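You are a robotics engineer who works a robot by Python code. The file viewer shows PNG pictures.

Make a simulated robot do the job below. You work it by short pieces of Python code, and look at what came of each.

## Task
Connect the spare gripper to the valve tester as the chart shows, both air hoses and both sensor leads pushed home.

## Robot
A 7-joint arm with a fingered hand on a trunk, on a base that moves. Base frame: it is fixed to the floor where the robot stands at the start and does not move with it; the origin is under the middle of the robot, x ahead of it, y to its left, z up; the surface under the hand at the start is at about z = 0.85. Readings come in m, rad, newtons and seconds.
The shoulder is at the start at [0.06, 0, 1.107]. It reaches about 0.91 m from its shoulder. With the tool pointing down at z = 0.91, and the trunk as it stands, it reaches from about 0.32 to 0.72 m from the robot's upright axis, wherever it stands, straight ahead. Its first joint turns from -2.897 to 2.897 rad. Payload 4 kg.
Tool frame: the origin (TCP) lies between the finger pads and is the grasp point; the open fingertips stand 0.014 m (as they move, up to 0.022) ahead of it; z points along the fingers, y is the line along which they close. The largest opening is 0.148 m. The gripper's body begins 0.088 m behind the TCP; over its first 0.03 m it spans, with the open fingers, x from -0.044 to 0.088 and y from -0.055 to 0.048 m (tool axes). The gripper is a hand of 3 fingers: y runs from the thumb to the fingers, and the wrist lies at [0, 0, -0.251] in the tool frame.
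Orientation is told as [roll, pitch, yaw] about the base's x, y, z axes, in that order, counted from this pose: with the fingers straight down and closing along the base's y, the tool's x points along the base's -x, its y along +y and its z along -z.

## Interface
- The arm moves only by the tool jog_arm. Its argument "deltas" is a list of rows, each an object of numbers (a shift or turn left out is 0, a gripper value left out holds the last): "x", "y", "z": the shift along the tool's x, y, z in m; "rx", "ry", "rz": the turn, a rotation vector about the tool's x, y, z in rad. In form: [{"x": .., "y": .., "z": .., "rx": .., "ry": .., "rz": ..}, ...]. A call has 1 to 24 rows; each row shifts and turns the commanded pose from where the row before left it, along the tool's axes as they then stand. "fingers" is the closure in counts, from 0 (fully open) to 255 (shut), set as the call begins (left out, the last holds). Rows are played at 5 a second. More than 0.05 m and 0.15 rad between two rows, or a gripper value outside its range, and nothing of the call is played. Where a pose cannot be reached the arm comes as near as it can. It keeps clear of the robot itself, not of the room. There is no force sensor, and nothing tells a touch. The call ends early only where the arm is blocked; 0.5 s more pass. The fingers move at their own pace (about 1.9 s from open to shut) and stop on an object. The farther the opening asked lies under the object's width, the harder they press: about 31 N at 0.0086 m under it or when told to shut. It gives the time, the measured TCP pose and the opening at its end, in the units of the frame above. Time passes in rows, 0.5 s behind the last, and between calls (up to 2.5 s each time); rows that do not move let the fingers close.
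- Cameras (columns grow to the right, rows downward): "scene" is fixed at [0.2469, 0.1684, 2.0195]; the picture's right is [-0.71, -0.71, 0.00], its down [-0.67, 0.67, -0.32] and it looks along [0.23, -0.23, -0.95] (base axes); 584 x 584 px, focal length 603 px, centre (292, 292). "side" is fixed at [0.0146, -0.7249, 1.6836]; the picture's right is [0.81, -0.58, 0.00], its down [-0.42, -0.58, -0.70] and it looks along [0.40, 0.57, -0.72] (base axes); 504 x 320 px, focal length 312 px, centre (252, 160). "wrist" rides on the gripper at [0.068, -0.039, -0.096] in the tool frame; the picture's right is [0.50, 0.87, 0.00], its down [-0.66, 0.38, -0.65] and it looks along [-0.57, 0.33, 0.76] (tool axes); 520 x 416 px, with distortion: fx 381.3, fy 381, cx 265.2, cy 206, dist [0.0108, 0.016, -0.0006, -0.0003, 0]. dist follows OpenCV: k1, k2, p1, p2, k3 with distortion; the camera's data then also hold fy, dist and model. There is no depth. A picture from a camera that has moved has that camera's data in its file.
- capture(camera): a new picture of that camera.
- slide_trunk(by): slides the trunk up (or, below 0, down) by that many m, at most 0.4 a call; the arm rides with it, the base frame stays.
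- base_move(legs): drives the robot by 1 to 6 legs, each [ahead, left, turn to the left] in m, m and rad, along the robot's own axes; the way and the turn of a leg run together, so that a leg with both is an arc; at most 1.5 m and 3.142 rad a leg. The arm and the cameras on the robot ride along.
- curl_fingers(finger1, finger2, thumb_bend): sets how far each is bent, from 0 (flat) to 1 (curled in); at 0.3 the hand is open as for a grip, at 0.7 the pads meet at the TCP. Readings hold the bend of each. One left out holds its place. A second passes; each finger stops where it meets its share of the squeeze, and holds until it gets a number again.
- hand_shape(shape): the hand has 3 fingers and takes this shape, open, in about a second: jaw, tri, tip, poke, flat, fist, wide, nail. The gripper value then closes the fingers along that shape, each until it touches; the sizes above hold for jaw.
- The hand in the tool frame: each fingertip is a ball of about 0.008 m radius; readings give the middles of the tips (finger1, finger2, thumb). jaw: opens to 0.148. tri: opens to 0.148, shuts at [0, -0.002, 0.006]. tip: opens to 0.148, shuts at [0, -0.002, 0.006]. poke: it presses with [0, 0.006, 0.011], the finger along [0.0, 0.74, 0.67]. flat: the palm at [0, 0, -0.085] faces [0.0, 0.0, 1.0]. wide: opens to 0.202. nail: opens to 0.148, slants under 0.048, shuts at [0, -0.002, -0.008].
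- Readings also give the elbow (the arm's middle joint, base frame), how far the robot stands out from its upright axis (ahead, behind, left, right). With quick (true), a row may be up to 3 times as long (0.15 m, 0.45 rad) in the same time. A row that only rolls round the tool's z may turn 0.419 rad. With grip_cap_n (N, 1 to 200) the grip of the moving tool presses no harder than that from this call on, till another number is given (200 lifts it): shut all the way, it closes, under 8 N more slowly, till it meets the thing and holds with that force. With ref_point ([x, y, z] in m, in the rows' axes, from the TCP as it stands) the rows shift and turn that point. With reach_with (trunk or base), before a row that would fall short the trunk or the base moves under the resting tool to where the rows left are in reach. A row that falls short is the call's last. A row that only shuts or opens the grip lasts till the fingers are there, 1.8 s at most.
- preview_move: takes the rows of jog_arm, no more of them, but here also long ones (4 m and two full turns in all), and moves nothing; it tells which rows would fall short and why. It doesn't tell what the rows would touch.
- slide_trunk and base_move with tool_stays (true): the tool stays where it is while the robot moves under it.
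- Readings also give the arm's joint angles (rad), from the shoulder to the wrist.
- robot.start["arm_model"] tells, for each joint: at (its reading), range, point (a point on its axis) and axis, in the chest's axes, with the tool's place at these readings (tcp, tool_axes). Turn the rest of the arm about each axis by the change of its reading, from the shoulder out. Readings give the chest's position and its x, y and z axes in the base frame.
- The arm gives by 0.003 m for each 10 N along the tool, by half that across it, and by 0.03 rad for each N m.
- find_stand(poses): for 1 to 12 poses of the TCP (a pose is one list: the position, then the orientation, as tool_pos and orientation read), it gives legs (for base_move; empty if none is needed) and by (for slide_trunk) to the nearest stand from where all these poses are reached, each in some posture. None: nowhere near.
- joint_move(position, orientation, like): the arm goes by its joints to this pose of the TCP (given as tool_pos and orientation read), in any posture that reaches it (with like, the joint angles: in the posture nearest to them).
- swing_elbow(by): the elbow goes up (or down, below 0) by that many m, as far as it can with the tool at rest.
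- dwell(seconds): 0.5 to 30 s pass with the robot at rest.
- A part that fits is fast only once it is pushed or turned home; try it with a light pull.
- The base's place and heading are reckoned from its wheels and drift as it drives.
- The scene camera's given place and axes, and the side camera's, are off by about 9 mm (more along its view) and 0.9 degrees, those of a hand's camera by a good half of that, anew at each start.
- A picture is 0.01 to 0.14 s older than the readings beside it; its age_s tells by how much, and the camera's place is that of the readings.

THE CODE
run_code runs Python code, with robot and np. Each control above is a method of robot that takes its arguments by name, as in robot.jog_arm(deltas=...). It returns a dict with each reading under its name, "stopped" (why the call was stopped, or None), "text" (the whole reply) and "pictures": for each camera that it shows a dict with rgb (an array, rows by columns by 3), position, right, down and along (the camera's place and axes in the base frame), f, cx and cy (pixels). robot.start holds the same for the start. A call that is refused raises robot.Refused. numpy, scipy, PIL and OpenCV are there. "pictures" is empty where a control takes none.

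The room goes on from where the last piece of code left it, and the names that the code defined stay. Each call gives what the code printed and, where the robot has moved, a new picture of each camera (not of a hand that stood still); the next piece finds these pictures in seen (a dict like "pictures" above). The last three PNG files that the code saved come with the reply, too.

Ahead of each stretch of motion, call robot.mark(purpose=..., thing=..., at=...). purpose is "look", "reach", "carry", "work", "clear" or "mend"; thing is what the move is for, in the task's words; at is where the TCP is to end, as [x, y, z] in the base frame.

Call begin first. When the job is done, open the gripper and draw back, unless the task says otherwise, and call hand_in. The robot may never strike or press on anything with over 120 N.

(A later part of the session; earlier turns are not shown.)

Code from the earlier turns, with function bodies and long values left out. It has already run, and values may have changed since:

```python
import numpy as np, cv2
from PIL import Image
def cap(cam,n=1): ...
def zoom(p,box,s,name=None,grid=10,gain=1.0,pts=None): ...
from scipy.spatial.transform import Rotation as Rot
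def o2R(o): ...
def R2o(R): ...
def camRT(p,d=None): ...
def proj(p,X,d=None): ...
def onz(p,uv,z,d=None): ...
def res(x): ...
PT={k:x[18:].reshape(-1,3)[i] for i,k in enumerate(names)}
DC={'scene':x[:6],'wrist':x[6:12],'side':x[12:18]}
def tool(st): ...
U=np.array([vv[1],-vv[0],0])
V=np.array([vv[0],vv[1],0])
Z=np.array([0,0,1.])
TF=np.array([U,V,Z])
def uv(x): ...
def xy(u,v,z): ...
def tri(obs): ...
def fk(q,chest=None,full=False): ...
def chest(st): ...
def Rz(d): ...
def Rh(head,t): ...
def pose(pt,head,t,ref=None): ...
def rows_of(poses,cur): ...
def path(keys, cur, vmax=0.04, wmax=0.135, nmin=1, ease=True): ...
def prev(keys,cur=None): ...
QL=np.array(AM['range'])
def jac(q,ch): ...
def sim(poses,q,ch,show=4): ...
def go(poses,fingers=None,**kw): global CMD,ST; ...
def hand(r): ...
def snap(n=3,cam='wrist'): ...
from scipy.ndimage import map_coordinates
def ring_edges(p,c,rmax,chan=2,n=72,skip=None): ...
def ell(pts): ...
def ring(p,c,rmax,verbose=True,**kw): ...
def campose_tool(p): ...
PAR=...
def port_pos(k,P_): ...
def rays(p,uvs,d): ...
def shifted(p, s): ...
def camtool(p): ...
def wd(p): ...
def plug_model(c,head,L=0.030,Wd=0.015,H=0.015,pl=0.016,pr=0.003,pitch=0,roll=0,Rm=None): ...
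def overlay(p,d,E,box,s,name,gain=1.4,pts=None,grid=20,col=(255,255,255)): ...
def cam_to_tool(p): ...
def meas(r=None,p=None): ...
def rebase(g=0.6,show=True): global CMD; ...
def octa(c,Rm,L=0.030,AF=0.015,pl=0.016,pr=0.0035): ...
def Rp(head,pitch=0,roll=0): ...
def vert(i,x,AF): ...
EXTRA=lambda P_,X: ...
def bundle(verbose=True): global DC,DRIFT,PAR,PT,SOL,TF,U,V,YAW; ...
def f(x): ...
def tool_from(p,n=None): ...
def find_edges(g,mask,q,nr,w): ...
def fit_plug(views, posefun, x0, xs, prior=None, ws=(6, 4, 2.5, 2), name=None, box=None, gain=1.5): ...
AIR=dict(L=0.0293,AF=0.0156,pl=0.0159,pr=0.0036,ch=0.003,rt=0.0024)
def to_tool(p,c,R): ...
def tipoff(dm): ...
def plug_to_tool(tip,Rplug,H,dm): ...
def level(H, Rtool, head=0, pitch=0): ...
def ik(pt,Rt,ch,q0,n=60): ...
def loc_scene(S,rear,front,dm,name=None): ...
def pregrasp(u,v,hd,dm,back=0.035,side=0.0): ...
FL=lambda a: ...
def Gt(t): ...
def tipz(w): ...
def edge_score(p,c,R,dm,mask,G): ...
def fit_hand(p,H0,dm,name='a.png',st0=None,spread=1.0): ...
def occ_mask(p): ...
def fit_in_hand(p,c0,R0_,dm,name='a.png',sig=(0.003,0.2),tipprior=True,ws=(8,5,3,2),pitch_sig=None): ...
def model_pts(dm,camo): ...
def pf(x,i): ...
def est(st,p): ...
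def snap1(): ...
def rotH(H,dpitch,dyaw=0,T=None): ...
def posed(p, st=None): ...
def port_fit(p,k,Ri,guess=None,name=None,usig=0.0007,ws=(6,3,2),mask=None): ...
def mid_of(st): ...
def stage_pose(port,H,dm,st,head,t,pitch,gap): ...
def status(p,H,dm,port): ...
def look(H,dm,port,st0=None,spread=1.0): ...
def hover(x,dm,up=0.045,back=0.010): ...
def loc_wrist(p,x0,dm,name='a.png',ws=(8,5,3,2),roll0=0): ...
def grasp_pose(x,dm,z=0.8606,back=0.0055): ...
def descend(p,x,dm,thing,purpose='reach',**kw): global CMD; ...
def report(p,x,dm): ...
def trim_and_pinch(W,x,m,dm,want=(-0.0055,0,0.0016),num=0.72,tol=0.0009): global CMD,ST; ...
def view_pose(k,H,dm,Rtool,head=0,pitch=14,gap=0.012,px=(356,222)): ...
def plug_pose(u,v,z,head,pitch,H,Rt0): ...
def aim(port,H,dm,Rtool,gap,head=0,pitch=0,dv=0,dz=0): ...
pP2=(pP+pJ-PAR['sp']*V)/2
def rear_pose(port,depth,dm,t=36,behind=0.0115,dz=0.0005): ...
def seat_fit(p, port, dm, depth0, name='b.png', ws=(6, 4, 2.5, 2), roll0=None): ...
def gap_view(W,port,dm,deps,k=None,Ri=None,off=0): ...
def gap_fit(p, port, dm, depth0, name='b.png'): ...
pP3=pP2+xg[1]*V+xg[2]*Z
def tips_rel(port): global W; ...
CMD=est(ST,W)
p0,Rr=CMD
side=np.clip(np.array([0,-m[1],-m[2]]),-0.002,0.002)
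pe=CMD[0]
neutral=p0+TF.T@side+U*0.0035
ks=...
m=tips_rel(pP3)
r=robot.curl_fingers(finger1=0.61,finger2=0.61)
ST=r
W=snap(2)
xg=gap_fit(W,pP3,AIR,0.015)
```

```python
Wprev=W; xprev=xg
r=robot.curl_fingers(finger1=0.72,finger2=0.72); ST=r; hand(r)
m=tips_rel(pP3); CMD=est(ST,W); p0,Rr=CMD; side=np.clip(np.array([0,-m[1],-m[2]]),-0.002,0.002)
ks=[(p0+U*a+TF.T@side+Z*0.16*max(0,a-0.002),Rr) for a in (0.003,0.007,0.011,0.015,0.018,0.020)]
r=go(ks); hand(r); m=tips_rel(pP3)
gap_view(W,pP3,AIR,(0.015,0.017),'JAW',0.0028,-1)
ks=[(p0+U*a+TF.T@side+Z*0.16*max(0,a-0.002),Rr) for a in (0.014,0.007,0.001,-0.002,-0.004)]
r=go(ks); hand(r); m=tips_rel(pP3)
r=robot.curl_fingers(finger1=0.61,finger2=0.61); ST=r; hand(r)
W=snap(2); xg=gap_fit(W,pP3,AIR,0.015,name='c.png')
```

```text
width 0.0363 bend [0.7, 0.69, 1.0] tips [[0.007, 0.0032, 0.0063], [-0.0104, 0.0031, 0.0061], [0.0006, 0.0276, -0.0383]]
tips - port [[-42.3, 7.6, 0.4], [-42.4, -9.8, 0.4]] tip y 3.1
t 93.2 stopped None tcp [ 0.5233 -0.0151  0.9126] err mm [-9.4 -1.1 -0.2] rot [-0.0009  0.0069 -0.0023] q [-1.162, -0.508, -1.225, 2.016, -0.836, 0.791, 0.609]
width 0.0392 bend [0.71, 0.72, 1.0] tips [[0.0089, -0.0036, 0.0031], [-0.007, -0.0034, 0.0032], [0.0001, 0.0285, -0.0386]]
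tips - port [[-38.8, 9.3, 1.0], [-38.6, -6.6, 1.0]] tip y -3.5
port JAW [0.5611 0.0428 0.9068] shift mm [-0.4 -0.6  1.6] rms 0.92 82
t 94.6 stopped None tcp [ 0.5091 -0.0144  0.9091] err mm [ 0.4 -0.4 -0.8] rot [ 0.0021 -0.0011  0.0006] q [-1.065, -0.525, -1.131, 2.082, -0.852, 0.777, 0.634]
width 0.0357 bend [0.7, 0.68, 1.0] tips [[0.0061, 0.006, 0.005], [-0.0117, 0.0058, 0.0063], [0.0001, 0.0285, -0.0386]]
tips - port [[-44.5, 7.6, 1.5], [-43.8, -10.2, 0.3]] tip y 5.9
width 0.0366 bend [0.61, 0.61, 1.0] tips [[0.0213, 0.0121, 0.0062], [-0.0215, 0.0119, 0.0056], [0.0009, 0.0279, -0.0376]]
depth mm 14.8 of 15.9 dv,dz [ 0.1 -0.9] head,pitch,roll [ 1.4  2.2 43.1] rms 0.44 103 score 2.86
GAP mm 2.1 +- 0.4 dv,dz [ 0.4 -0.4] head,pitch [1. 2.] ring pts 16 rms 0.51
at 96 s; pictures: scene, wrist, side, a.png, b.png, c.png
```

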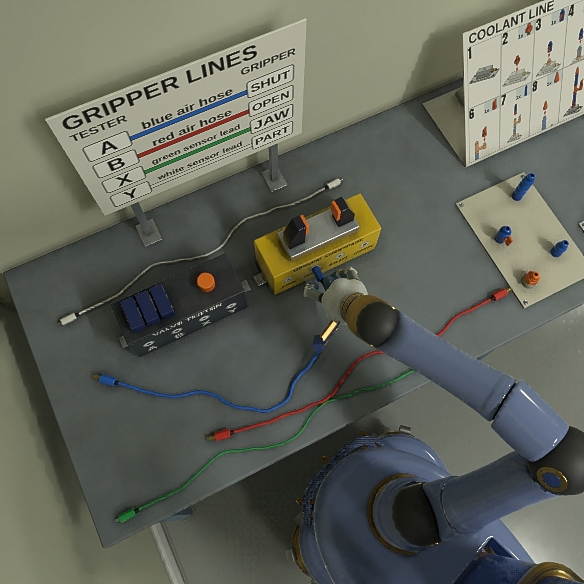

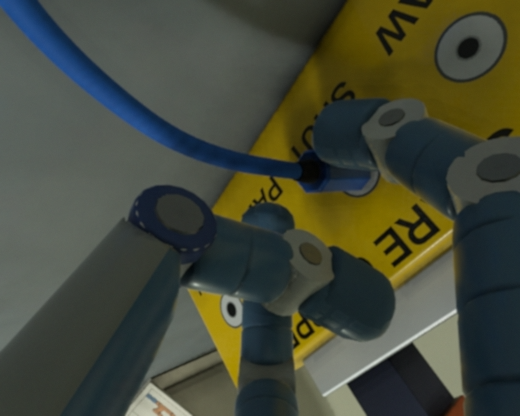

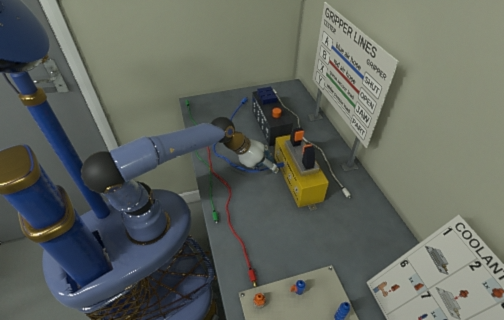

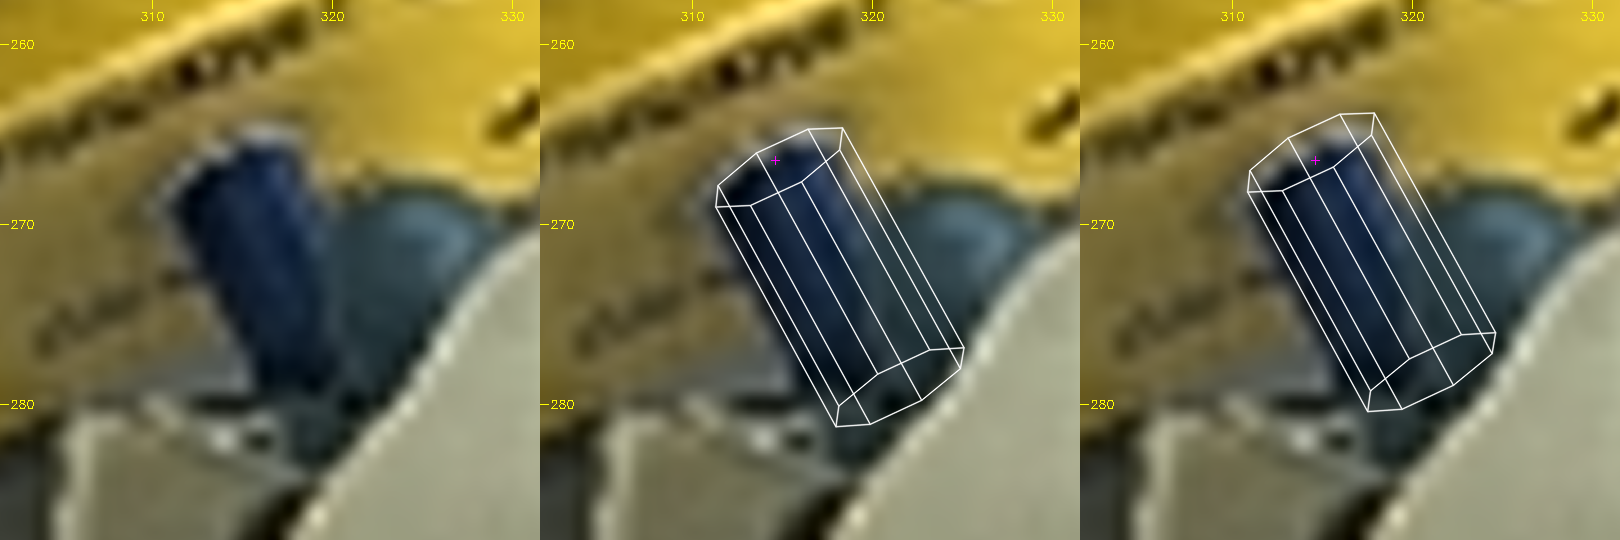

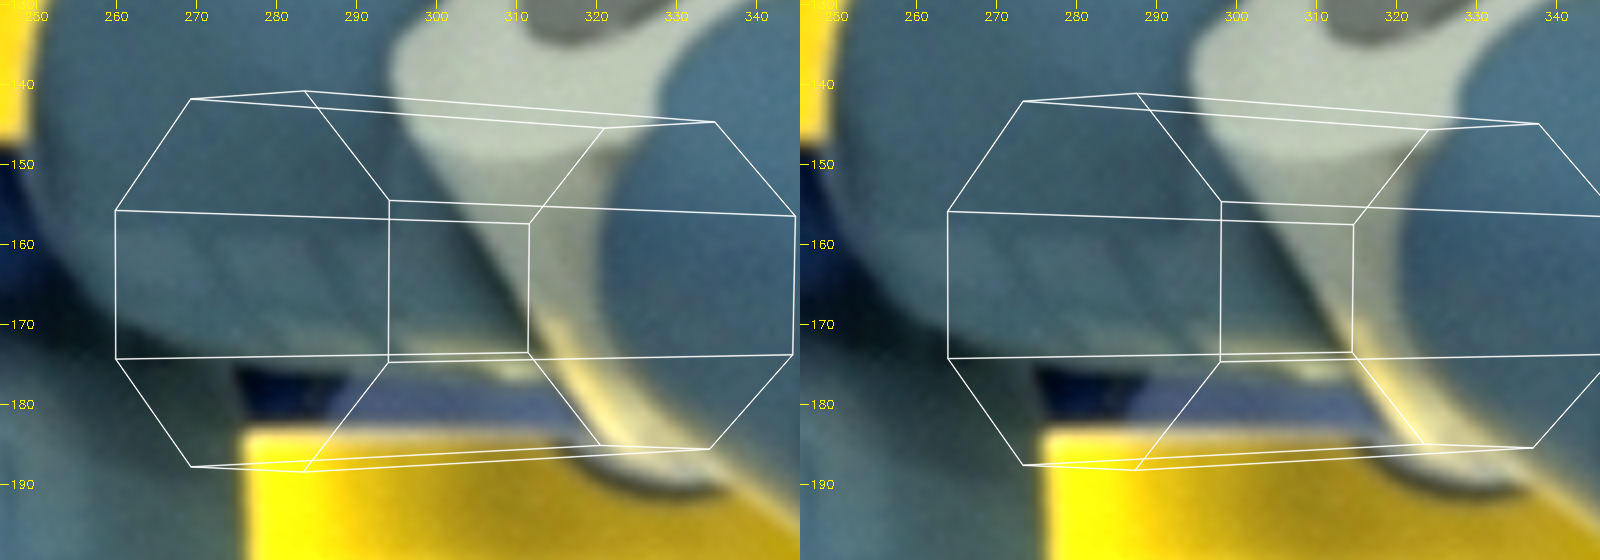

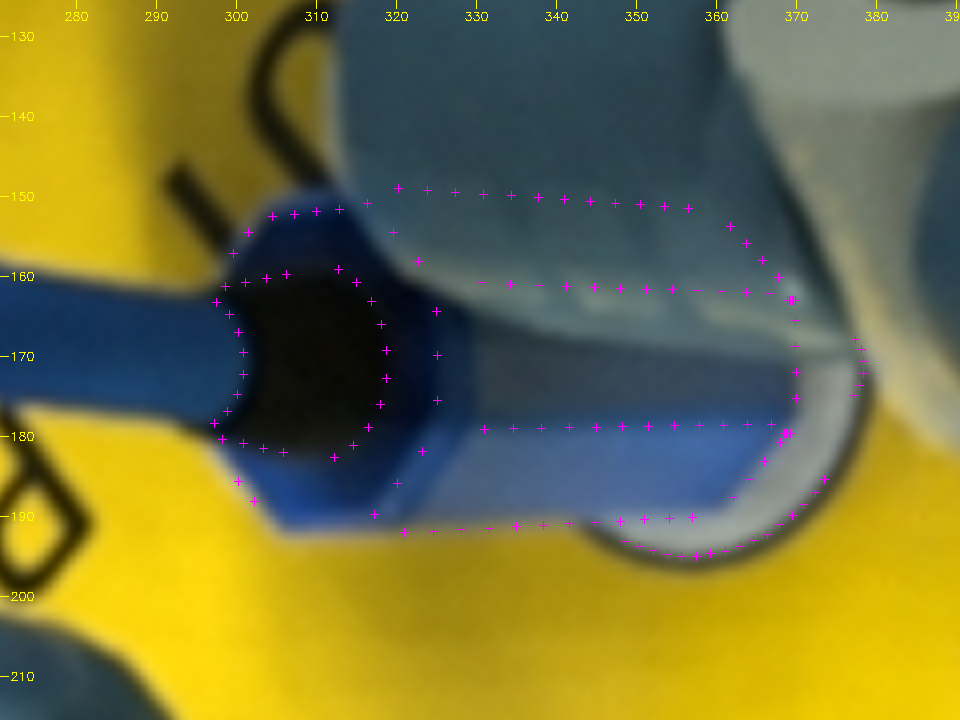

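```python
names=['cap','snap','snap1','zoom','overlay','octa','proj','onz','posed','est','Rp','Rh','pose','path','prev','sim','chest','ik','go','hand','loc_scene','hover','grasp_pose','loc_wrist','descend','report','trim_and_pinch','fit_hand','fit_in_hand','fit_plug','level','plug_to_tool','plug_pose','view_pose','port_fit','aim','status','look','rear_pose','tips_rel','seat_fit','gap_fit','gap_view','mid_of']
S=cap('scene',4); D=cap('side',3)
zoom(S,(0,130,584,584),2,'a.png',50,1.2)
zoom(D,(60,0,504,320),2.5,'b.png',50,1.2)
zoom(S,(60,330,180,450),8,'c.png',10,1.5)
```

```text
at 96 s; pictures: a.png, b.png, c.png
```

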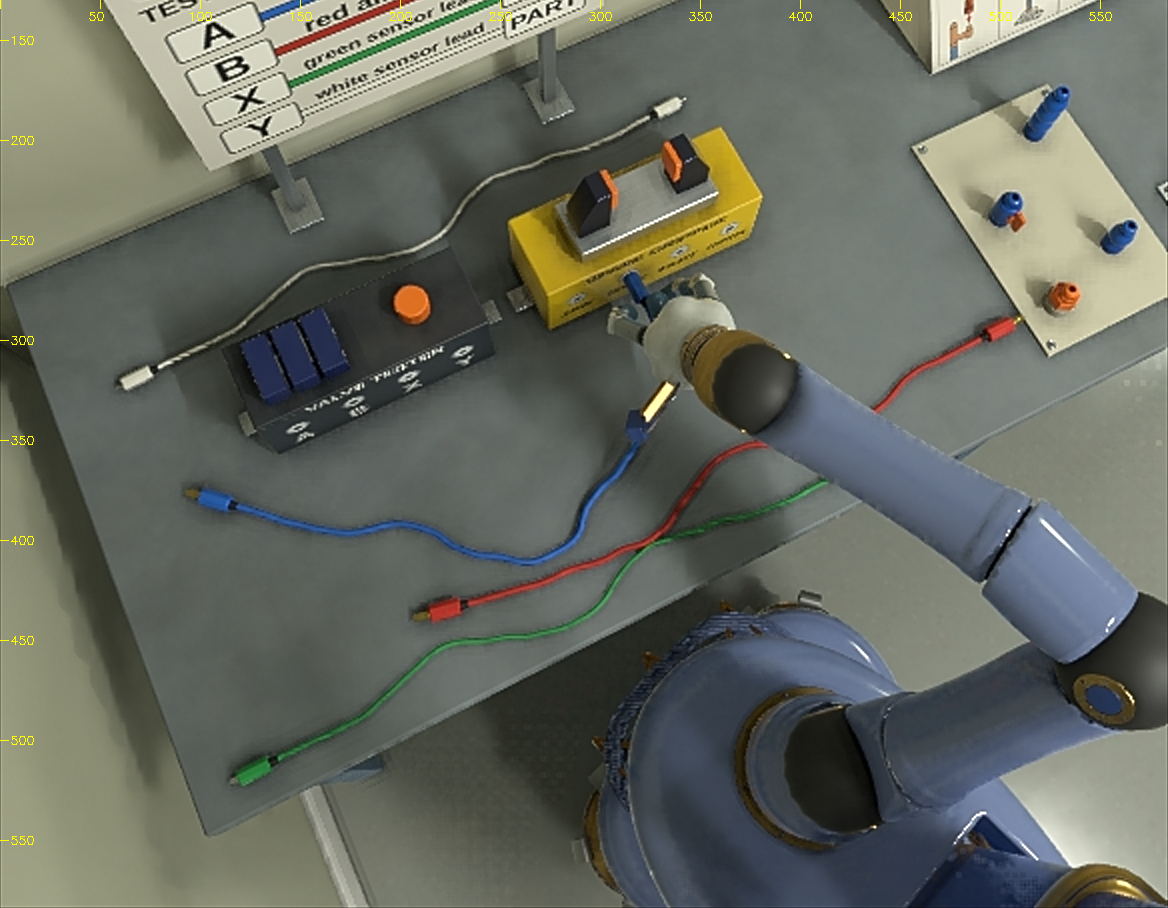

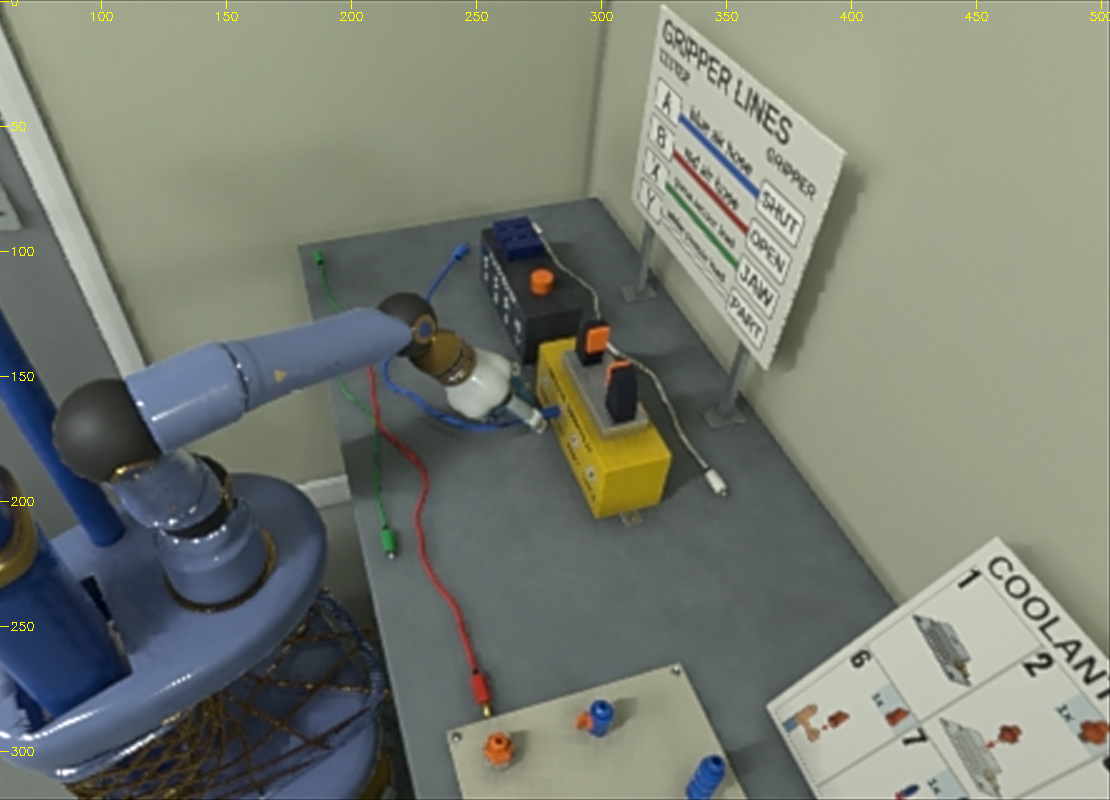

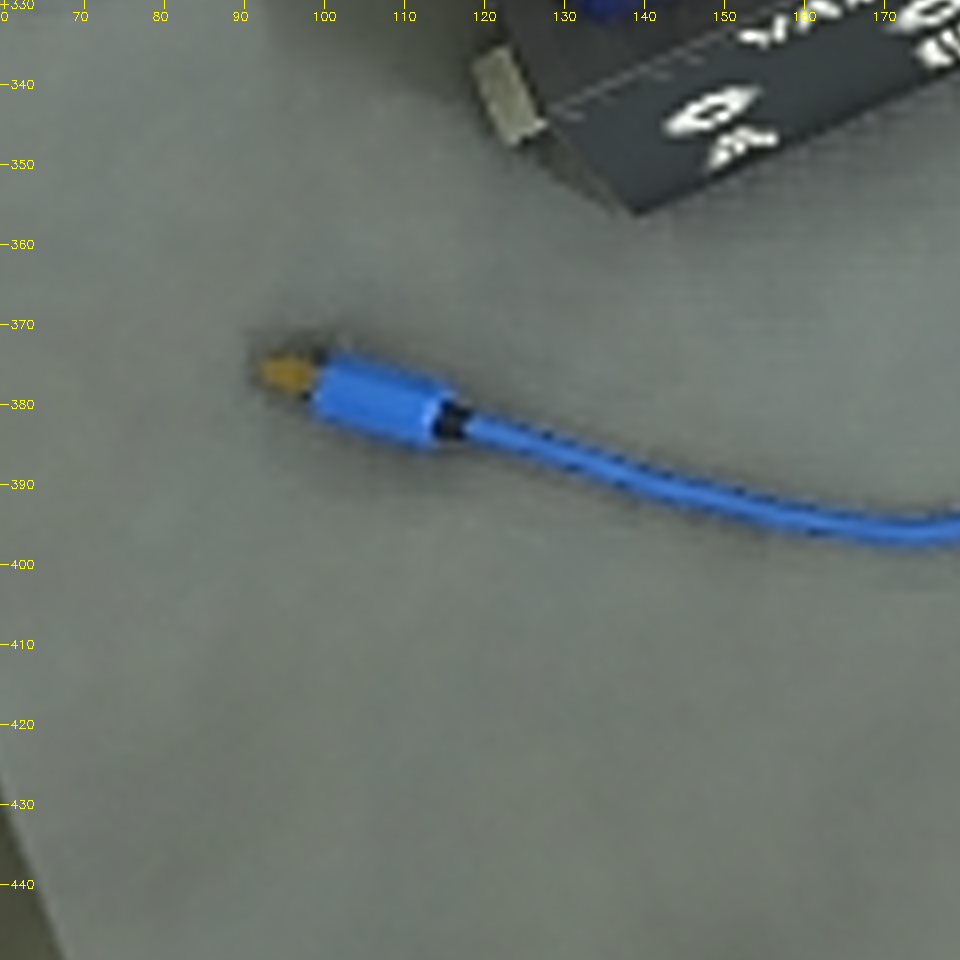

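```python
xb=loc_scene(S,(114.5,382),(100,377.5),AIR,'a.png')
W=snap1(); CMD=est(ST,W); print(uv(CMD[0]), ST['joint angles'], ST['bend'], ST['fingertips'])
hv=hover(xb,AIR); print(uv(hv[0]))
k1=(CMD[0]+0.035*Z-0.012*U,CMD[1])
k2=pose(xy(0.475,0.08,0.975),8,30)
k3=pose(xy(0.49,0.36,0.965),40,24)
pp=path([k1,k2,k3,hv],CMD,vmax=0.04); print(len(pp)); print(prev(pp)); q=sim(pp,ST['joint angles'],chest(ST),3)
g=grasp_pose(xb,AIR); sim([g],q,chest(ST))
Image.fromarray(W['rgb']).save('b.png')
```

```text
picked [0.5445 0.4468] 46.7 fit [ 0.5438  0.4455 47.0546] sd [0.0002 0.0002 0.7137] 0.4533465072407845 113
[ 0.507  -0.0151  0.9085] [-1.061, -0.527, -1.127, 2.084, -0.852, 0.78, 0.634] [0.61, 0.61, 1.0] [[0.0213, 0.0121, 0.0062], [-0.0215, 0.0119, 0.0056], [0.0009, 0.0279, -0.0376]]
[0.5257 0.4261 0.9076]
14
every row is in reach
fingertips at the last pose, as now bent (base frame): [[0.638, 0.258, 0.907], [0.658, 0.221, 0.907], [0.647, 0.239, 0.954]]
0 [-1.03 -0.56 -1.05  2.05 -0.83  0.86  0.61] d 0.406 elbow [ 0.05 -0.15  1.15] err 0.0000
3 [-1.16 -0.49 -0.91  1.91 -0.65  1.1   0.57] d 0.442 elbow [ 0.07 -0.12  1.16] err 0.0001
6 [-1.47 -0.3  -1.07  1.79 -0.46  1.06  0.42] d 0.470 elbow [ 0.11 -0.05  1.18] err 0.0000
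9 [-2.49 -0.41 -1.82  1.46 -0.54  1.17  0.36] d 0.540 elbow [0.2  0.01 1.16] err 0.0000
12 [-2.86 -0.72 -1.96  1.16 -0.77  1.27  0.31] d 0.592 elbow [0.29 0.07 1.1 ] err 0.0400
13 [-2.86 -0.79 -1.93  1.12 -0.84  1.29  0.3 ] d 0.598 elbow [0.3  0.07 1.09] err 0.0668
0 [-2.86 -0.85 -1.92  1.19 -0.92  1.21  0.36] d 0.588 elbow [0.32 0.07 1.07] err 0.0540
at 96 s; pictures: scene, wrist, side, a.png, b.png
```

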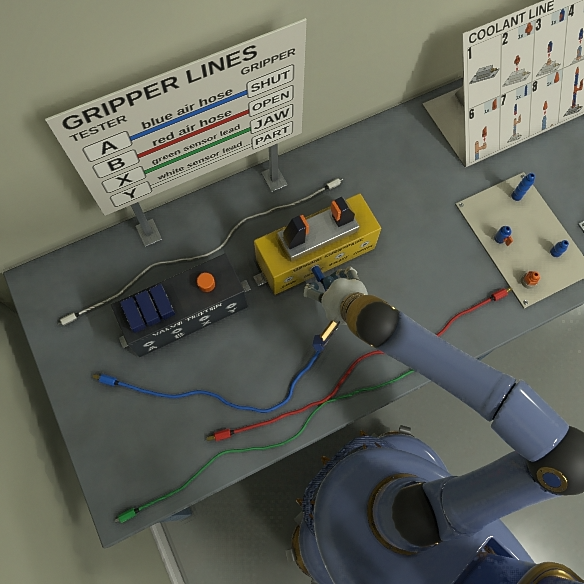

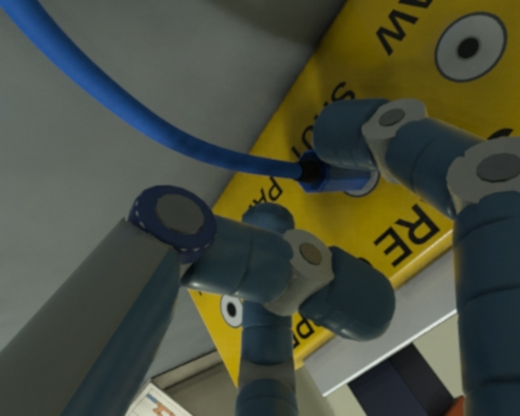

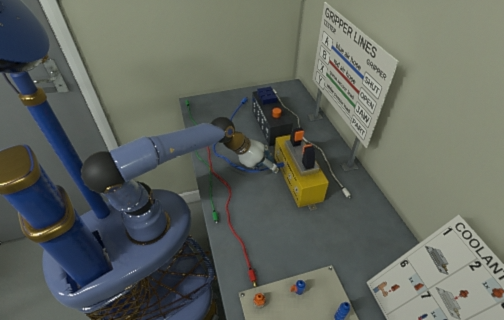

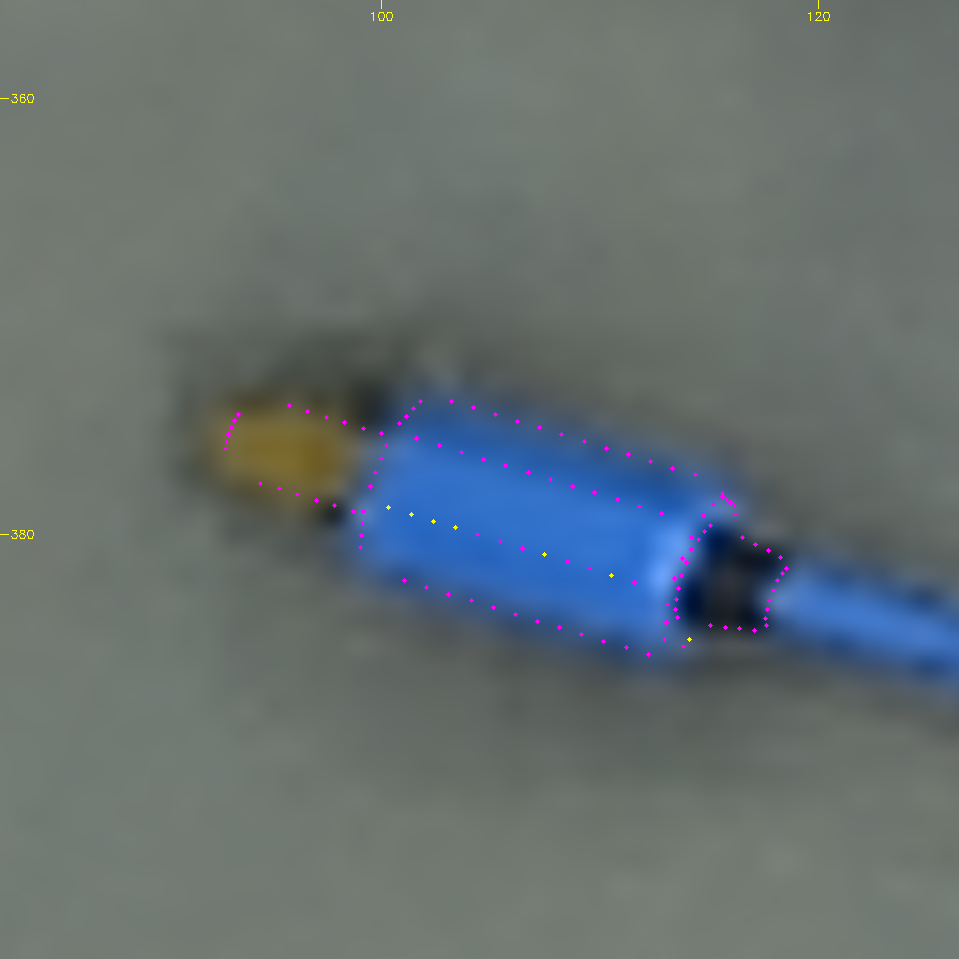

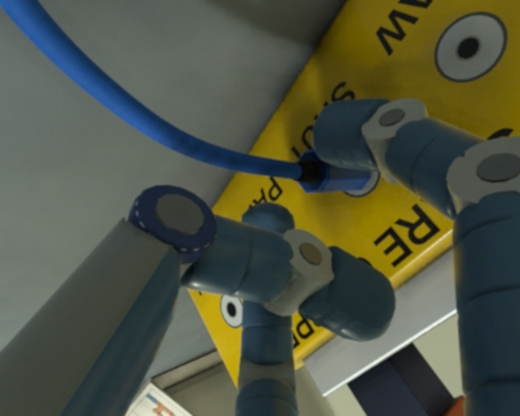

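```python
ch=chest(ST); print(QL)
k1=(CMD[0]+0.03*Z-0.008*U,CMD[1]); k2=(CMD[0]+0.075*Z-0.045*U+0.01*V,CMD[1])
pp=path([k1,k2],CMD,vmax=0.03); print(len(pp),prev(pp)); q1=sim(pp,ST['joint angles'],ch,9)
hv=hover(xb,AIR)
for seed in ([0,0.5,0,1.3,0,1.2,0],):
    qs,e=ik(hv[0],hv[1],ch,seed,120); print('goal',np.round(qs,2),e)
def sweep(qa,qb,n=11):
    for s in np.linspace(0,1,n):
        q=qa+(qb-qa)*s; p,R,pts=fk(q,ch,True); T=np.array(ST['fingertips']); w=uv(p+T@R.T)
        print('%.1f'%s,'tcp',np.round(uv(p),3),'cam',np.round(uv(p+R@np.array([0.068,-0.039,-0.096])),3),'elbow',np.round(uv(pts[3]),2),'toolz',np.round(TF@R[:,2],2))
sweep(q1,qs)
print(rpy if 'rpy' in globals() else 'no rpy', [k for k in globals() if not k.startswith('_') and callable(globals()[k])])
print(ST['tool_pos'],ST['orientation'])
```

```text
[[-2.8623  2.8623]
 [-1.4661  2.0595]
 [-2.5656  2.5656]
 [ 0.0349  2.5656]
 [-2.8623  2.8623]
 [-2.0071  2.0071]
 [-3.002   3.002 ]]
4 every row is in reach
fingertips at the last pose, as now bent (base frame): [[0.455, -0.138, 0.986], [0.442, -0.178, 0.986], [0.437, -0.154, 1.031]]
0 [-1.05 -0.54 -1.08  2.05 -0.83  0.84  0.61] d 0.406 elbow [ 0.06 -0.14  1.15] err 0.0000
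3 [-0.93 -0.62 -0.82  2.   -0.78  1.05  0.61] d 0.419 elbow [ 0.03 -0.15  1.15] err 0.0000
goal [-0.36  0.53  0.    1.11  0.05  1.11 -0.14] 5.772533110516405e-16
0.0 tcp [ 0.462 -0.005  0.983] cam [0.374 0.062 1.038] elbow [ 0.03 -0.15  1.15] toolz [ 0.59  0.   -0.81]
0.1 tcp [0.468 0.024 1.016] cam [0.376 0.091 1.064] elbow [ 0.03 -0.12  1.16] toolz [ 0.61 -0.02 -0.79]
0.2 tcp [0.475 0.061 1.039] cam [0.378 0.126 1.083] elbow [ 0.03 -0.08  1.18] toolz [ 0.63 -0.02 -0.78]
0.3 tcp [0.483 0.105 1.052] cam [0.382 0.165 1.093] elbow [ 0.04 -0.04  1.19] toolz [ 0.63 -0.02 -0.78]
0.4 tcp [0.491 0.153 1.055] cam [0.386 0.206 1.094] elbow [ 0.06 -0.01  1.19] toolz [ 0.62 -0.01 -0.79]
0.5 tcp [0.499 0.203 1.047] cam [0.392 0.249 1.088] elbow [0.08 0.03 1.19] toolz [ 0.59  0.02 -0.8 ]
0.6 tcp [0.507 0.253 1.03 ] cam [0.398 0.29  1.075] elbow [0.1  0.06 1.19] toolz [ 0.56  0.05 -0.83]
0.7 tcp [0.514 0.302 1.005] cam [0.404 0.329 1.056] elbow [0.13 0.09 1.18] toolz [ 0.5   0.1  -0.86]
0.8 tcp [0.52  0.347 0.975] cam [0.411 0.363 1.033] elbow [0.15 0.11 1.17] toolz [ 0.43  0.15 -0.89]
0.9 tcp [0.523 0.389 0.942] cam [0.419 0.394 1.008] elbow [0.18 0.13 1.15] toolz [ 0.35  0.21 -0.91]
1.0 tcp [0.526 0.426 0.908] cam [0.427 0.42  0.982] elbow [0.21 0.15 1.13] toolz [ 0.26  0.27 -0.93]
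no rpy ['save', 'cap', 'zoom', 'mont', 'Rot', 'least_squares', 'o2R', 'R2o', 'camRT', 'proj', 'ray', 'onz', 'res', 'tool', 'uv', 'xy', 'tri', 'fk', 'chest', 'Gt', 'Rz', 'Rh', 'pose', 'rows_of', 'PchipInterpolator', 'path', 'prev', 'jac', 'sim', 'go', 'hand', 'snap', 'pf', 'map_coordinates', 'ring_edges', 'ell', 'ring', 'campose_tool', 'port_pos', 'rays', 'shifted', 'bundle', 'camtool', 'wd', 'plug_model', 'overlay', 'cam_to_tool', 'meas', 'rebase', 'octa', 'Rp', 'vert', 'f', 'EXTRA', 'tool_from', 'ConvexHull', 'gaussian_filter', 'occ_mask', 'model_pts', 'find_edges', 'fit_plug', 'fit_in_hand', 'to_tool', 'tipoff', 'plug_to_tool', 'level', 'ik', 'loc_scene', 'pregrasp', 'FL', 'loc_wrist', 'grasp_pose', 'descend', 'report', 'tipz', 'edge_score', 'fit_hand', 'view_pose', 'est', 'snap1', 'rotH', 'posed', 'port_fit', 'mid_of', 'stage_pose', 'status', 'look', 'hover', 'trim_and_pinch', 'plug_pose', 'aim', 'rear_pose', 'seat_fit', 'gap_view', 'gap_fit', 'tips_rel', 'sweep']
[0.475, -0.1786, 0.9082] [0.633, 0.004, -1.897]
at 96 s; pictures: scene, wrist, side
```

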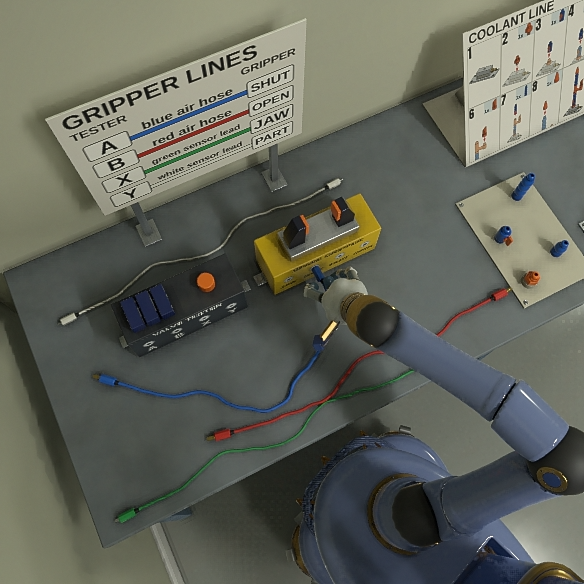

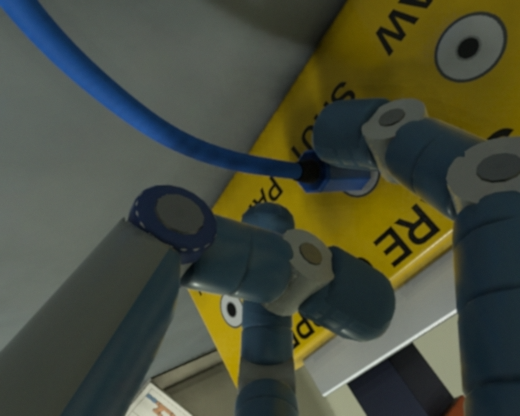

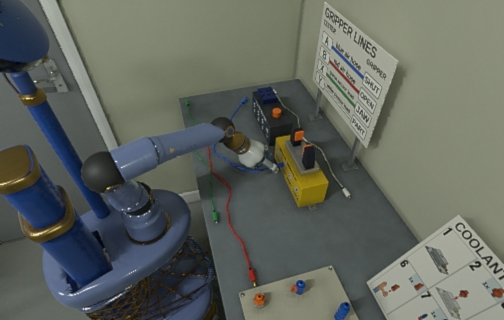

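```python
def jmove(ps,like):
    global ST,CMD
    r=robot.joint_move(position=FL(ps[0]) if False else [float(a) for a in ps[0]],orientation=[float(a) for a in R2o(ps[1])],like=[float(a) for a in like]); ST=r; CMD=ps
    p,R=tool(r); print('t',r['t'],'stopped',r['stopped'],'tcp',uv(p),'err mm',np.round(uv(p-ps[0])*1e3,1),'rot',np.round(Rot.from_matrix(R@ps[1].T).as_rotvec(),4),'q',r['joint angles']); return r
print(R2o(CMD[1]),ST['orientation'])
assert np.allclose(R2o(CMD[1]),ST['orientation'],atol=0.02)
robot.mark(purpose='clear',thing='blue air hose',at=FL(k2[0]))
go(pp)
hv=hover(xb,AIR,up=0.05,back=0.016)
qs,e=ik(hv[0],hv[1],chest(ST),[0,0.5,0,1.3,0,1.2,0],120)
robot.mark(purpose='reach',thing='blue air hose (left plug)',at=FL(hv[0]))
r=jmove(hv,qs); hand(r)
W=snap1(); x=loc_wrist(W,xb,AIR)
```

```text
[ 0.6331  0.0041 -1.8978] [0.633, 0.004, -1.897]
t 96.9 stopped None tcp [ 0.4647 -0.005   0.9841] err mm [2.7 0.2 0.6] rot [-0.0001 -0.0029 -0.0002] q [-0.937, -0.621, -0.824, 2.0, -0.792, 1.052, 0.625]
t 99.3 stopped None tcp [0.5223 0.4227 0.913 ] err mm [0.6 1.  0.4] rot [-0.0023  0.0021  0.0035] q [-0.379, 0.513, -0.021, 1.129, 0.065, 1.122, -0.15]
width 0.0366 bend [0.61, 0.61, 1.0] tips [[0.0213, 0.0121, 0.0062], [-0.0215, 0.0119, 0.0056], [0.0009, 0.0279, -0.0376]]
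plug [ 0.5441  0.4477 47.8409  0.8733  0.5294] rms 0.61 100
at 99 s; pictures: scene, wrist, side, a.png
```

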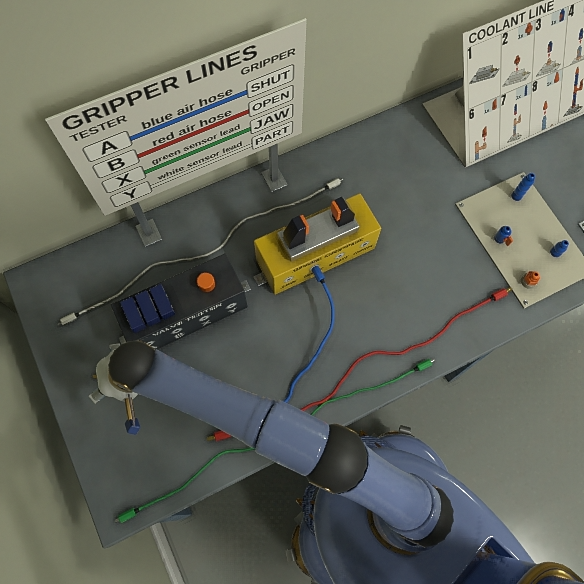

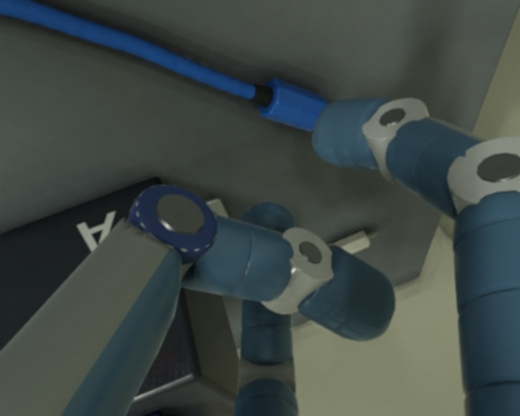

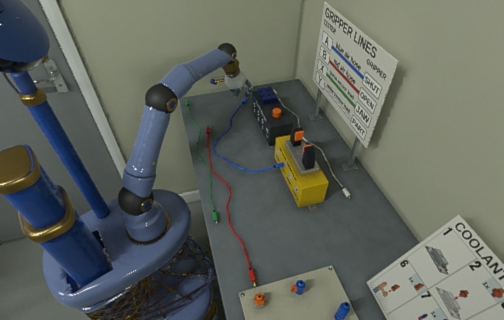

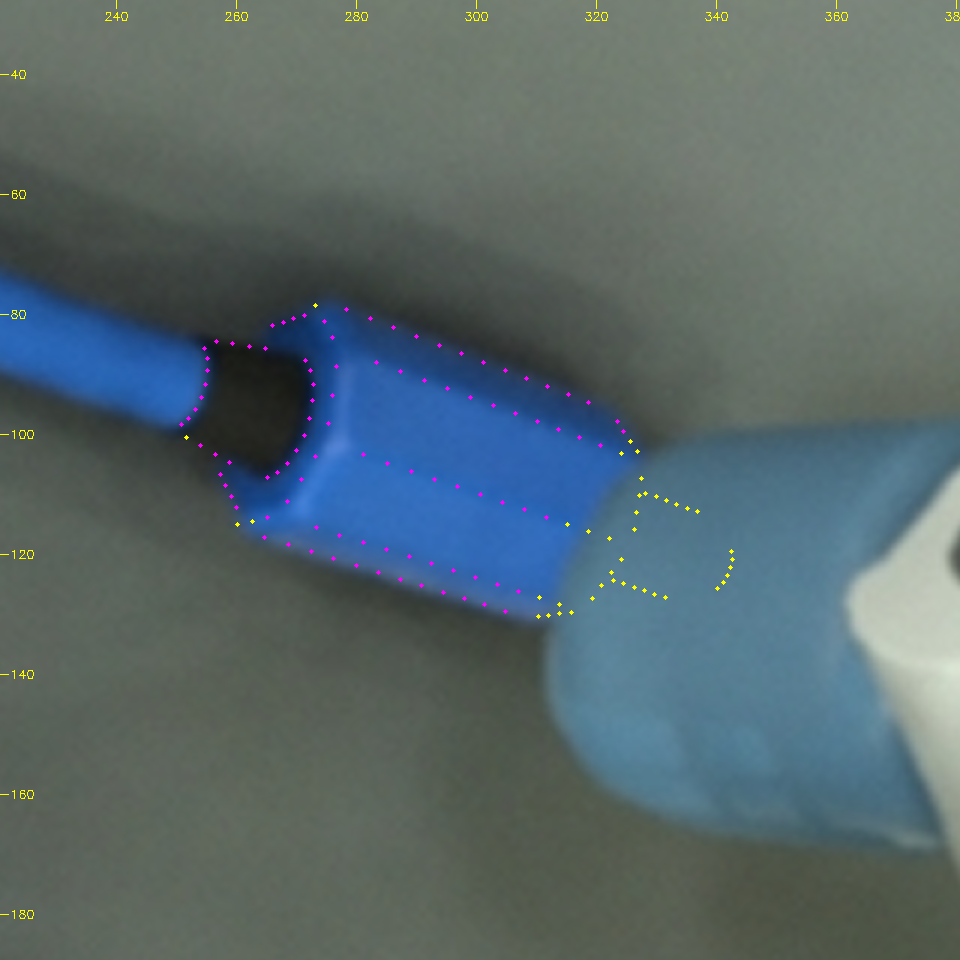

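```python
g=descend(W,x,AIR,'blue air hose (left plug)')
W=snap1(); x2=loc_wrist(W,x,AIR,ws=(5,3,2)); m=report(W,x2,AIR)
```

```text
t 101.1 stopped None tcp [0.5344 0.4355 0.8626] err mm [ 1.4  0.  -0. ] rot [ 0.0037 -0.002  -0.0023] q [-0.374, 0.578, -0.01, 1.178, 0.07, 1.002, -0.164]
width 0.0367 bend [0.61, 0.61, 1.0] tips [[0.0213, 0.0121, 0.0062], [-0.0215, 0.0119, 0.0056], [0.0009, 0.0279, -0.0376]]
plug [ 0.543   0.4463 47.9965  1.3143  0.4925] rms 0.53 114
finger1, finger2 in plug frame mm [[-1.0, 20.9, 2.7], [-1.6, -21.9, 3.1]] pinch [-3.6 -0.4  1.8] z 0.8608
at 101 s; pictures: scene, wrist, side, a.png
```

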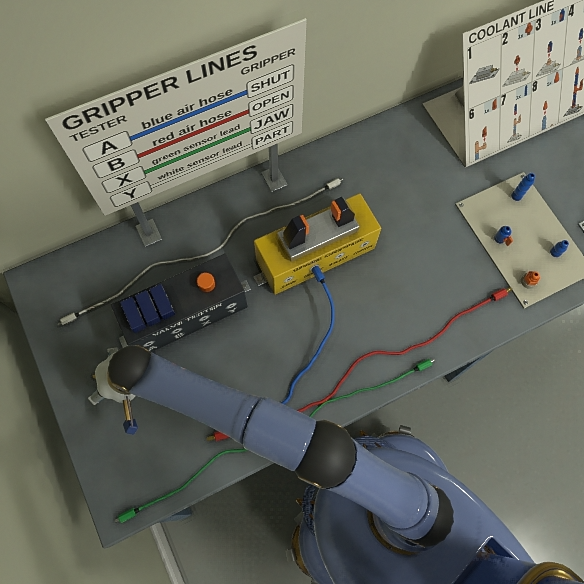

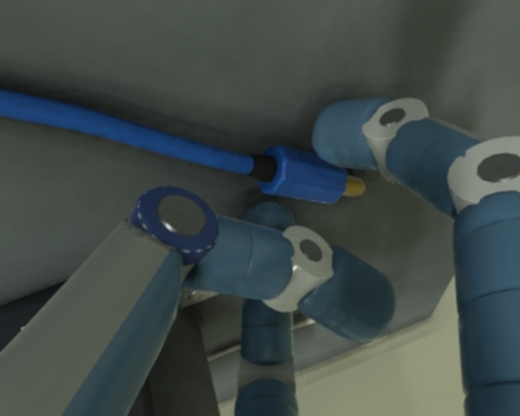

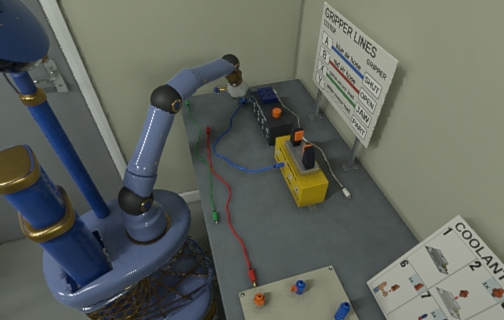

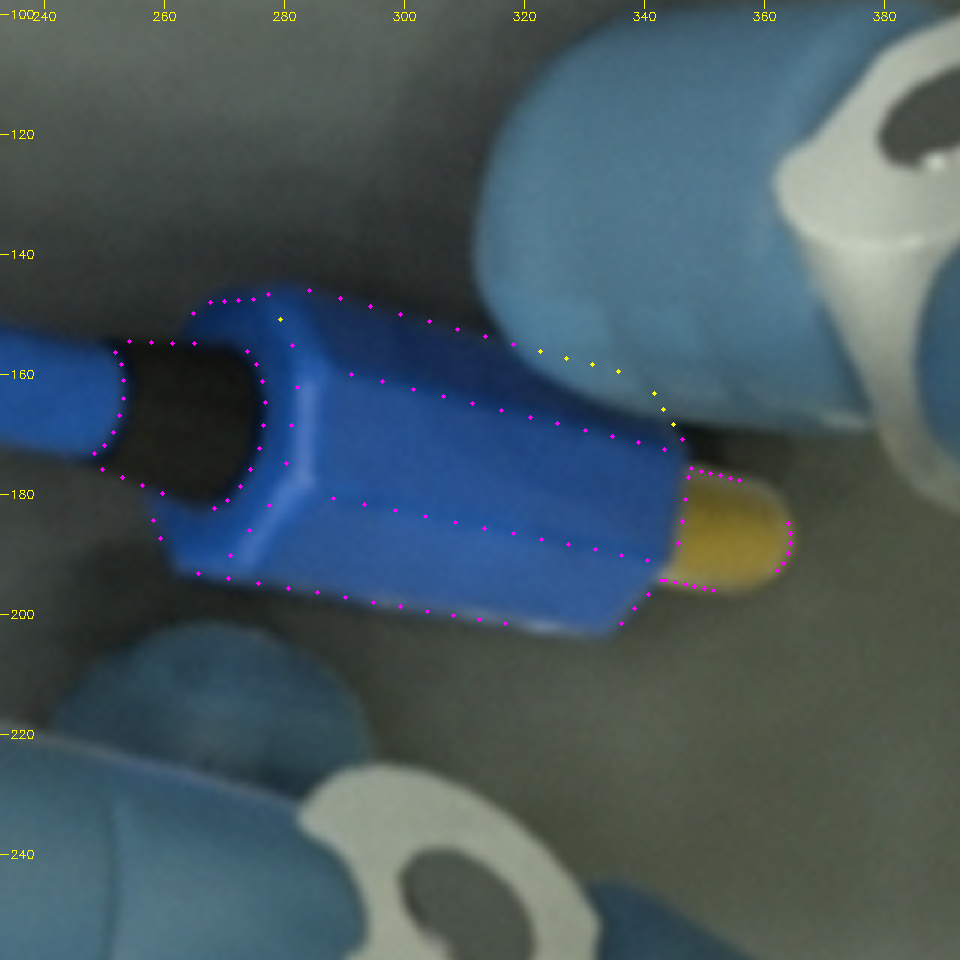

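```python
W,H=trim_and_pinch(W,x2,m,AIR,want=(m[0],0,0.0016))
status(W,H,AIR,PT['A'])
# blue hose's course on the table
for px in [(116,382),(140,392),(170,396),(200,392),(230,403),(262,411),(285,402),(295,384),(315,358),(330,330),(331,305)]:
    print(px,np.round(uv(onz(S,px,PAR['zt']+0.003,DC['scene'])),3))
```

```text
width 0.0388 bend [0.65, 0.66, 1.0] tips [[0.0139, 0.005, 0.008], [-0.0138, 0.0048, 0.0076], [0.0009, 0.0279, -0.0376]]
scores [np.float64(2.89), np.float64(2.89), np.float64(2.89), np.float64(2.89), np.float64(2.89), np.float64(2.89)]
rms 0.59 97 world centre [0.5427 0.4444 0.859 ] head 46.9 pitch 0.4 tips in plug frame mm [[-5.1, 14.0, 1.1], [-5.1, -13.7, 2.1]] pin tip in tool mm [-0.5 37.3 22.7]
tip distance 0.027703609873083325
tip - port mm (u,v,z) [  1.8 124.2 -45.8] plug head 46.9 pitch 0.5 hand head 47.7 tilt 22.5
(116, 382) [0.534 0.434 0.854]
(140, 392) [0.495 0.399 0.854]
(170, 396) [0.462 0.35  0.854]
(200, 392) [0.443 0.294 0.854]
(230, 403) [0.398 0.251 0.854]
(262, 411) [0.356 0.202 0.854]
(285, 402) [0.352 0.154 0.854]
(295, 384) [0.375 0.121 0.854]
(315, 358) [0.404 0.062 0.854]
(330, 330) [0.442 0.008 0.854]
(331, 305) [ 0.488 -0.019  0.854]
at 102 s; pictures: scene, wrist, side, a.png
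```

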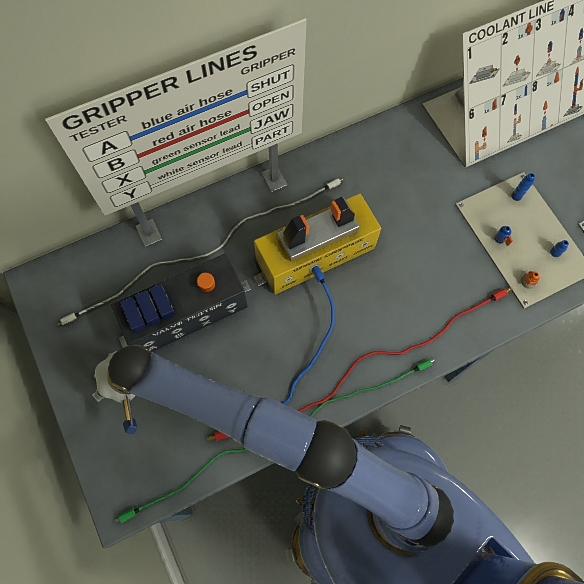

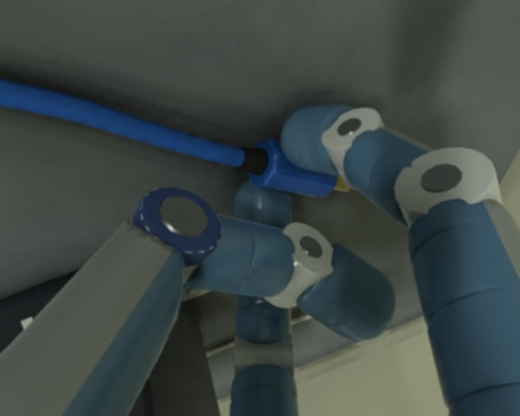

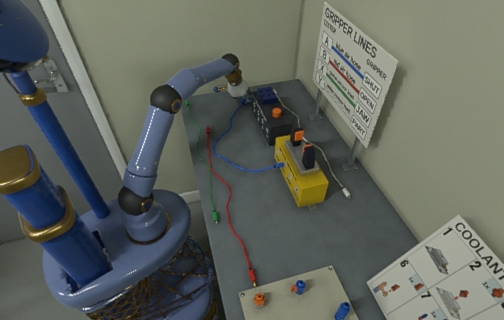

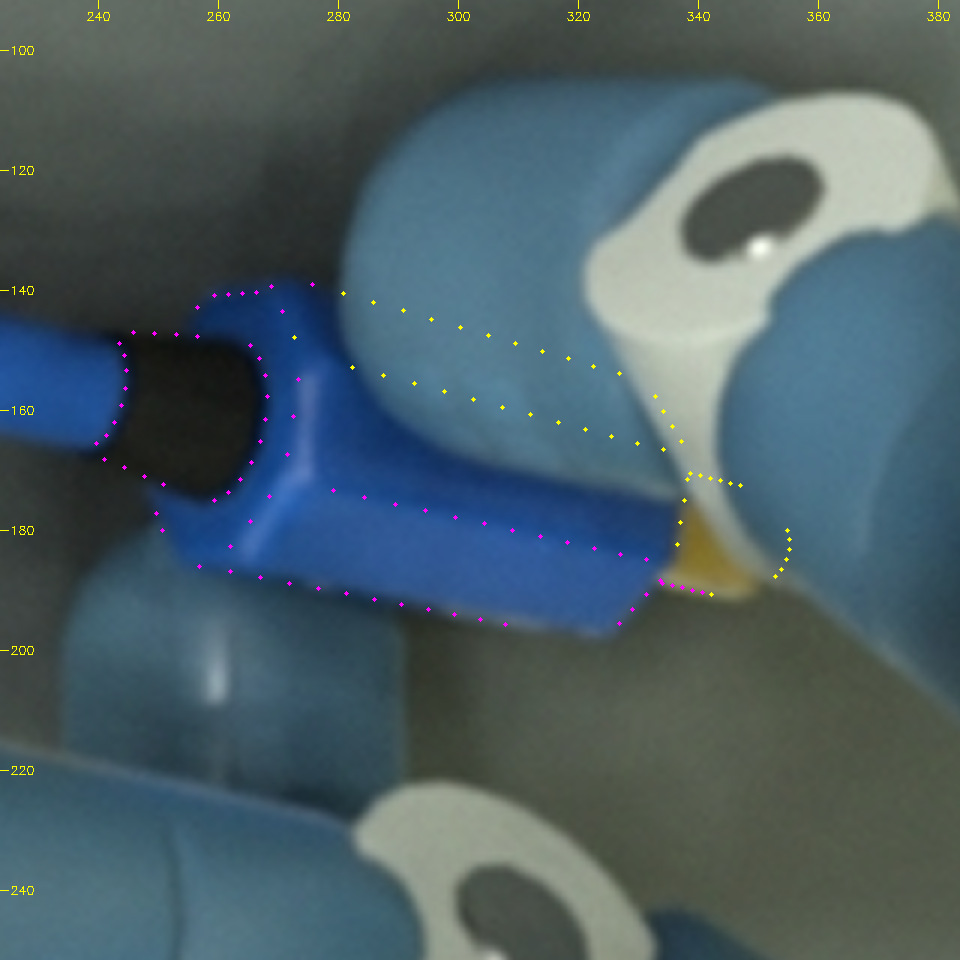

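```python
CMD=est(ST,W); Rt0=CMD[1]; st0=ST
kA=aim(PT['A'],H,AIR,Rt0,0.011,head=0,pitch=7,dz=0.0)
keys=[plug_pose(0.535,0.436,0.872,44,5,H,Rt0),plug_pose(0.510,0.395,0.892,20,11,H,Rt0),plug_pose(0.506,0.352,0.899,2,10,H,Rt0),kA]
pp=path(keys,CMD,vmax=0.014,wmax=0.085); print(len(pp),prev(pp))
robot.mark(purpose='carry',thing='blue air hose to tester port A',at=FL(kA[0]))
r=go(pp); hand(r)
W,H=look(H,AIR,PT['A'],st0,spread=1.5)
```

```text
12 every row is in reach
fingertips at the last pose, as now bent (base frame): [[0.602, 0.171, 0.899], [0.594, 0.145, 0.899], [0.597, 0.158, 0.951]]
t 105.0 stopped None tcp [0.5082 0.3432 0.904 ] err mm [ 1.4  0.4 -3. ] rot [-0.001   0.0031 -0.0002] q [-0.702, 0.326, -0.337, 1.501, -0.267, 0.962, 0.831]
width 0.0402 bend [0.66, 0.67, 1.0] tips [[0.0145, 0.0043, 0.0084], [-0.012, 0.0026, 0.0079], [0.0009, 0.0279, -0.0376]]
scores [np.float64(3.22), np.float64(3.22), np.float64(3.22), np.float64(3.21), np.float64(3.21), np.float64(3.21)]
rms 0.51 101 world centre [0.5182 0.3426 0.8984] head -0.2 pitch 8.4 tips in plug frame mm [[-3.4, 13.4, 1.0], [-4.8, -13.1, 1.0]] pin tip in tool mm [ 0.6 35.6 21.2]
tip - port mm (u,v,z) [-12.8   0.8  -2.6] plug head -0.1 pitch 8.4 hand head 0.8 tilt 28.8
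at 105 s; pictures: scene, wrist, side, b.png, a.png
```

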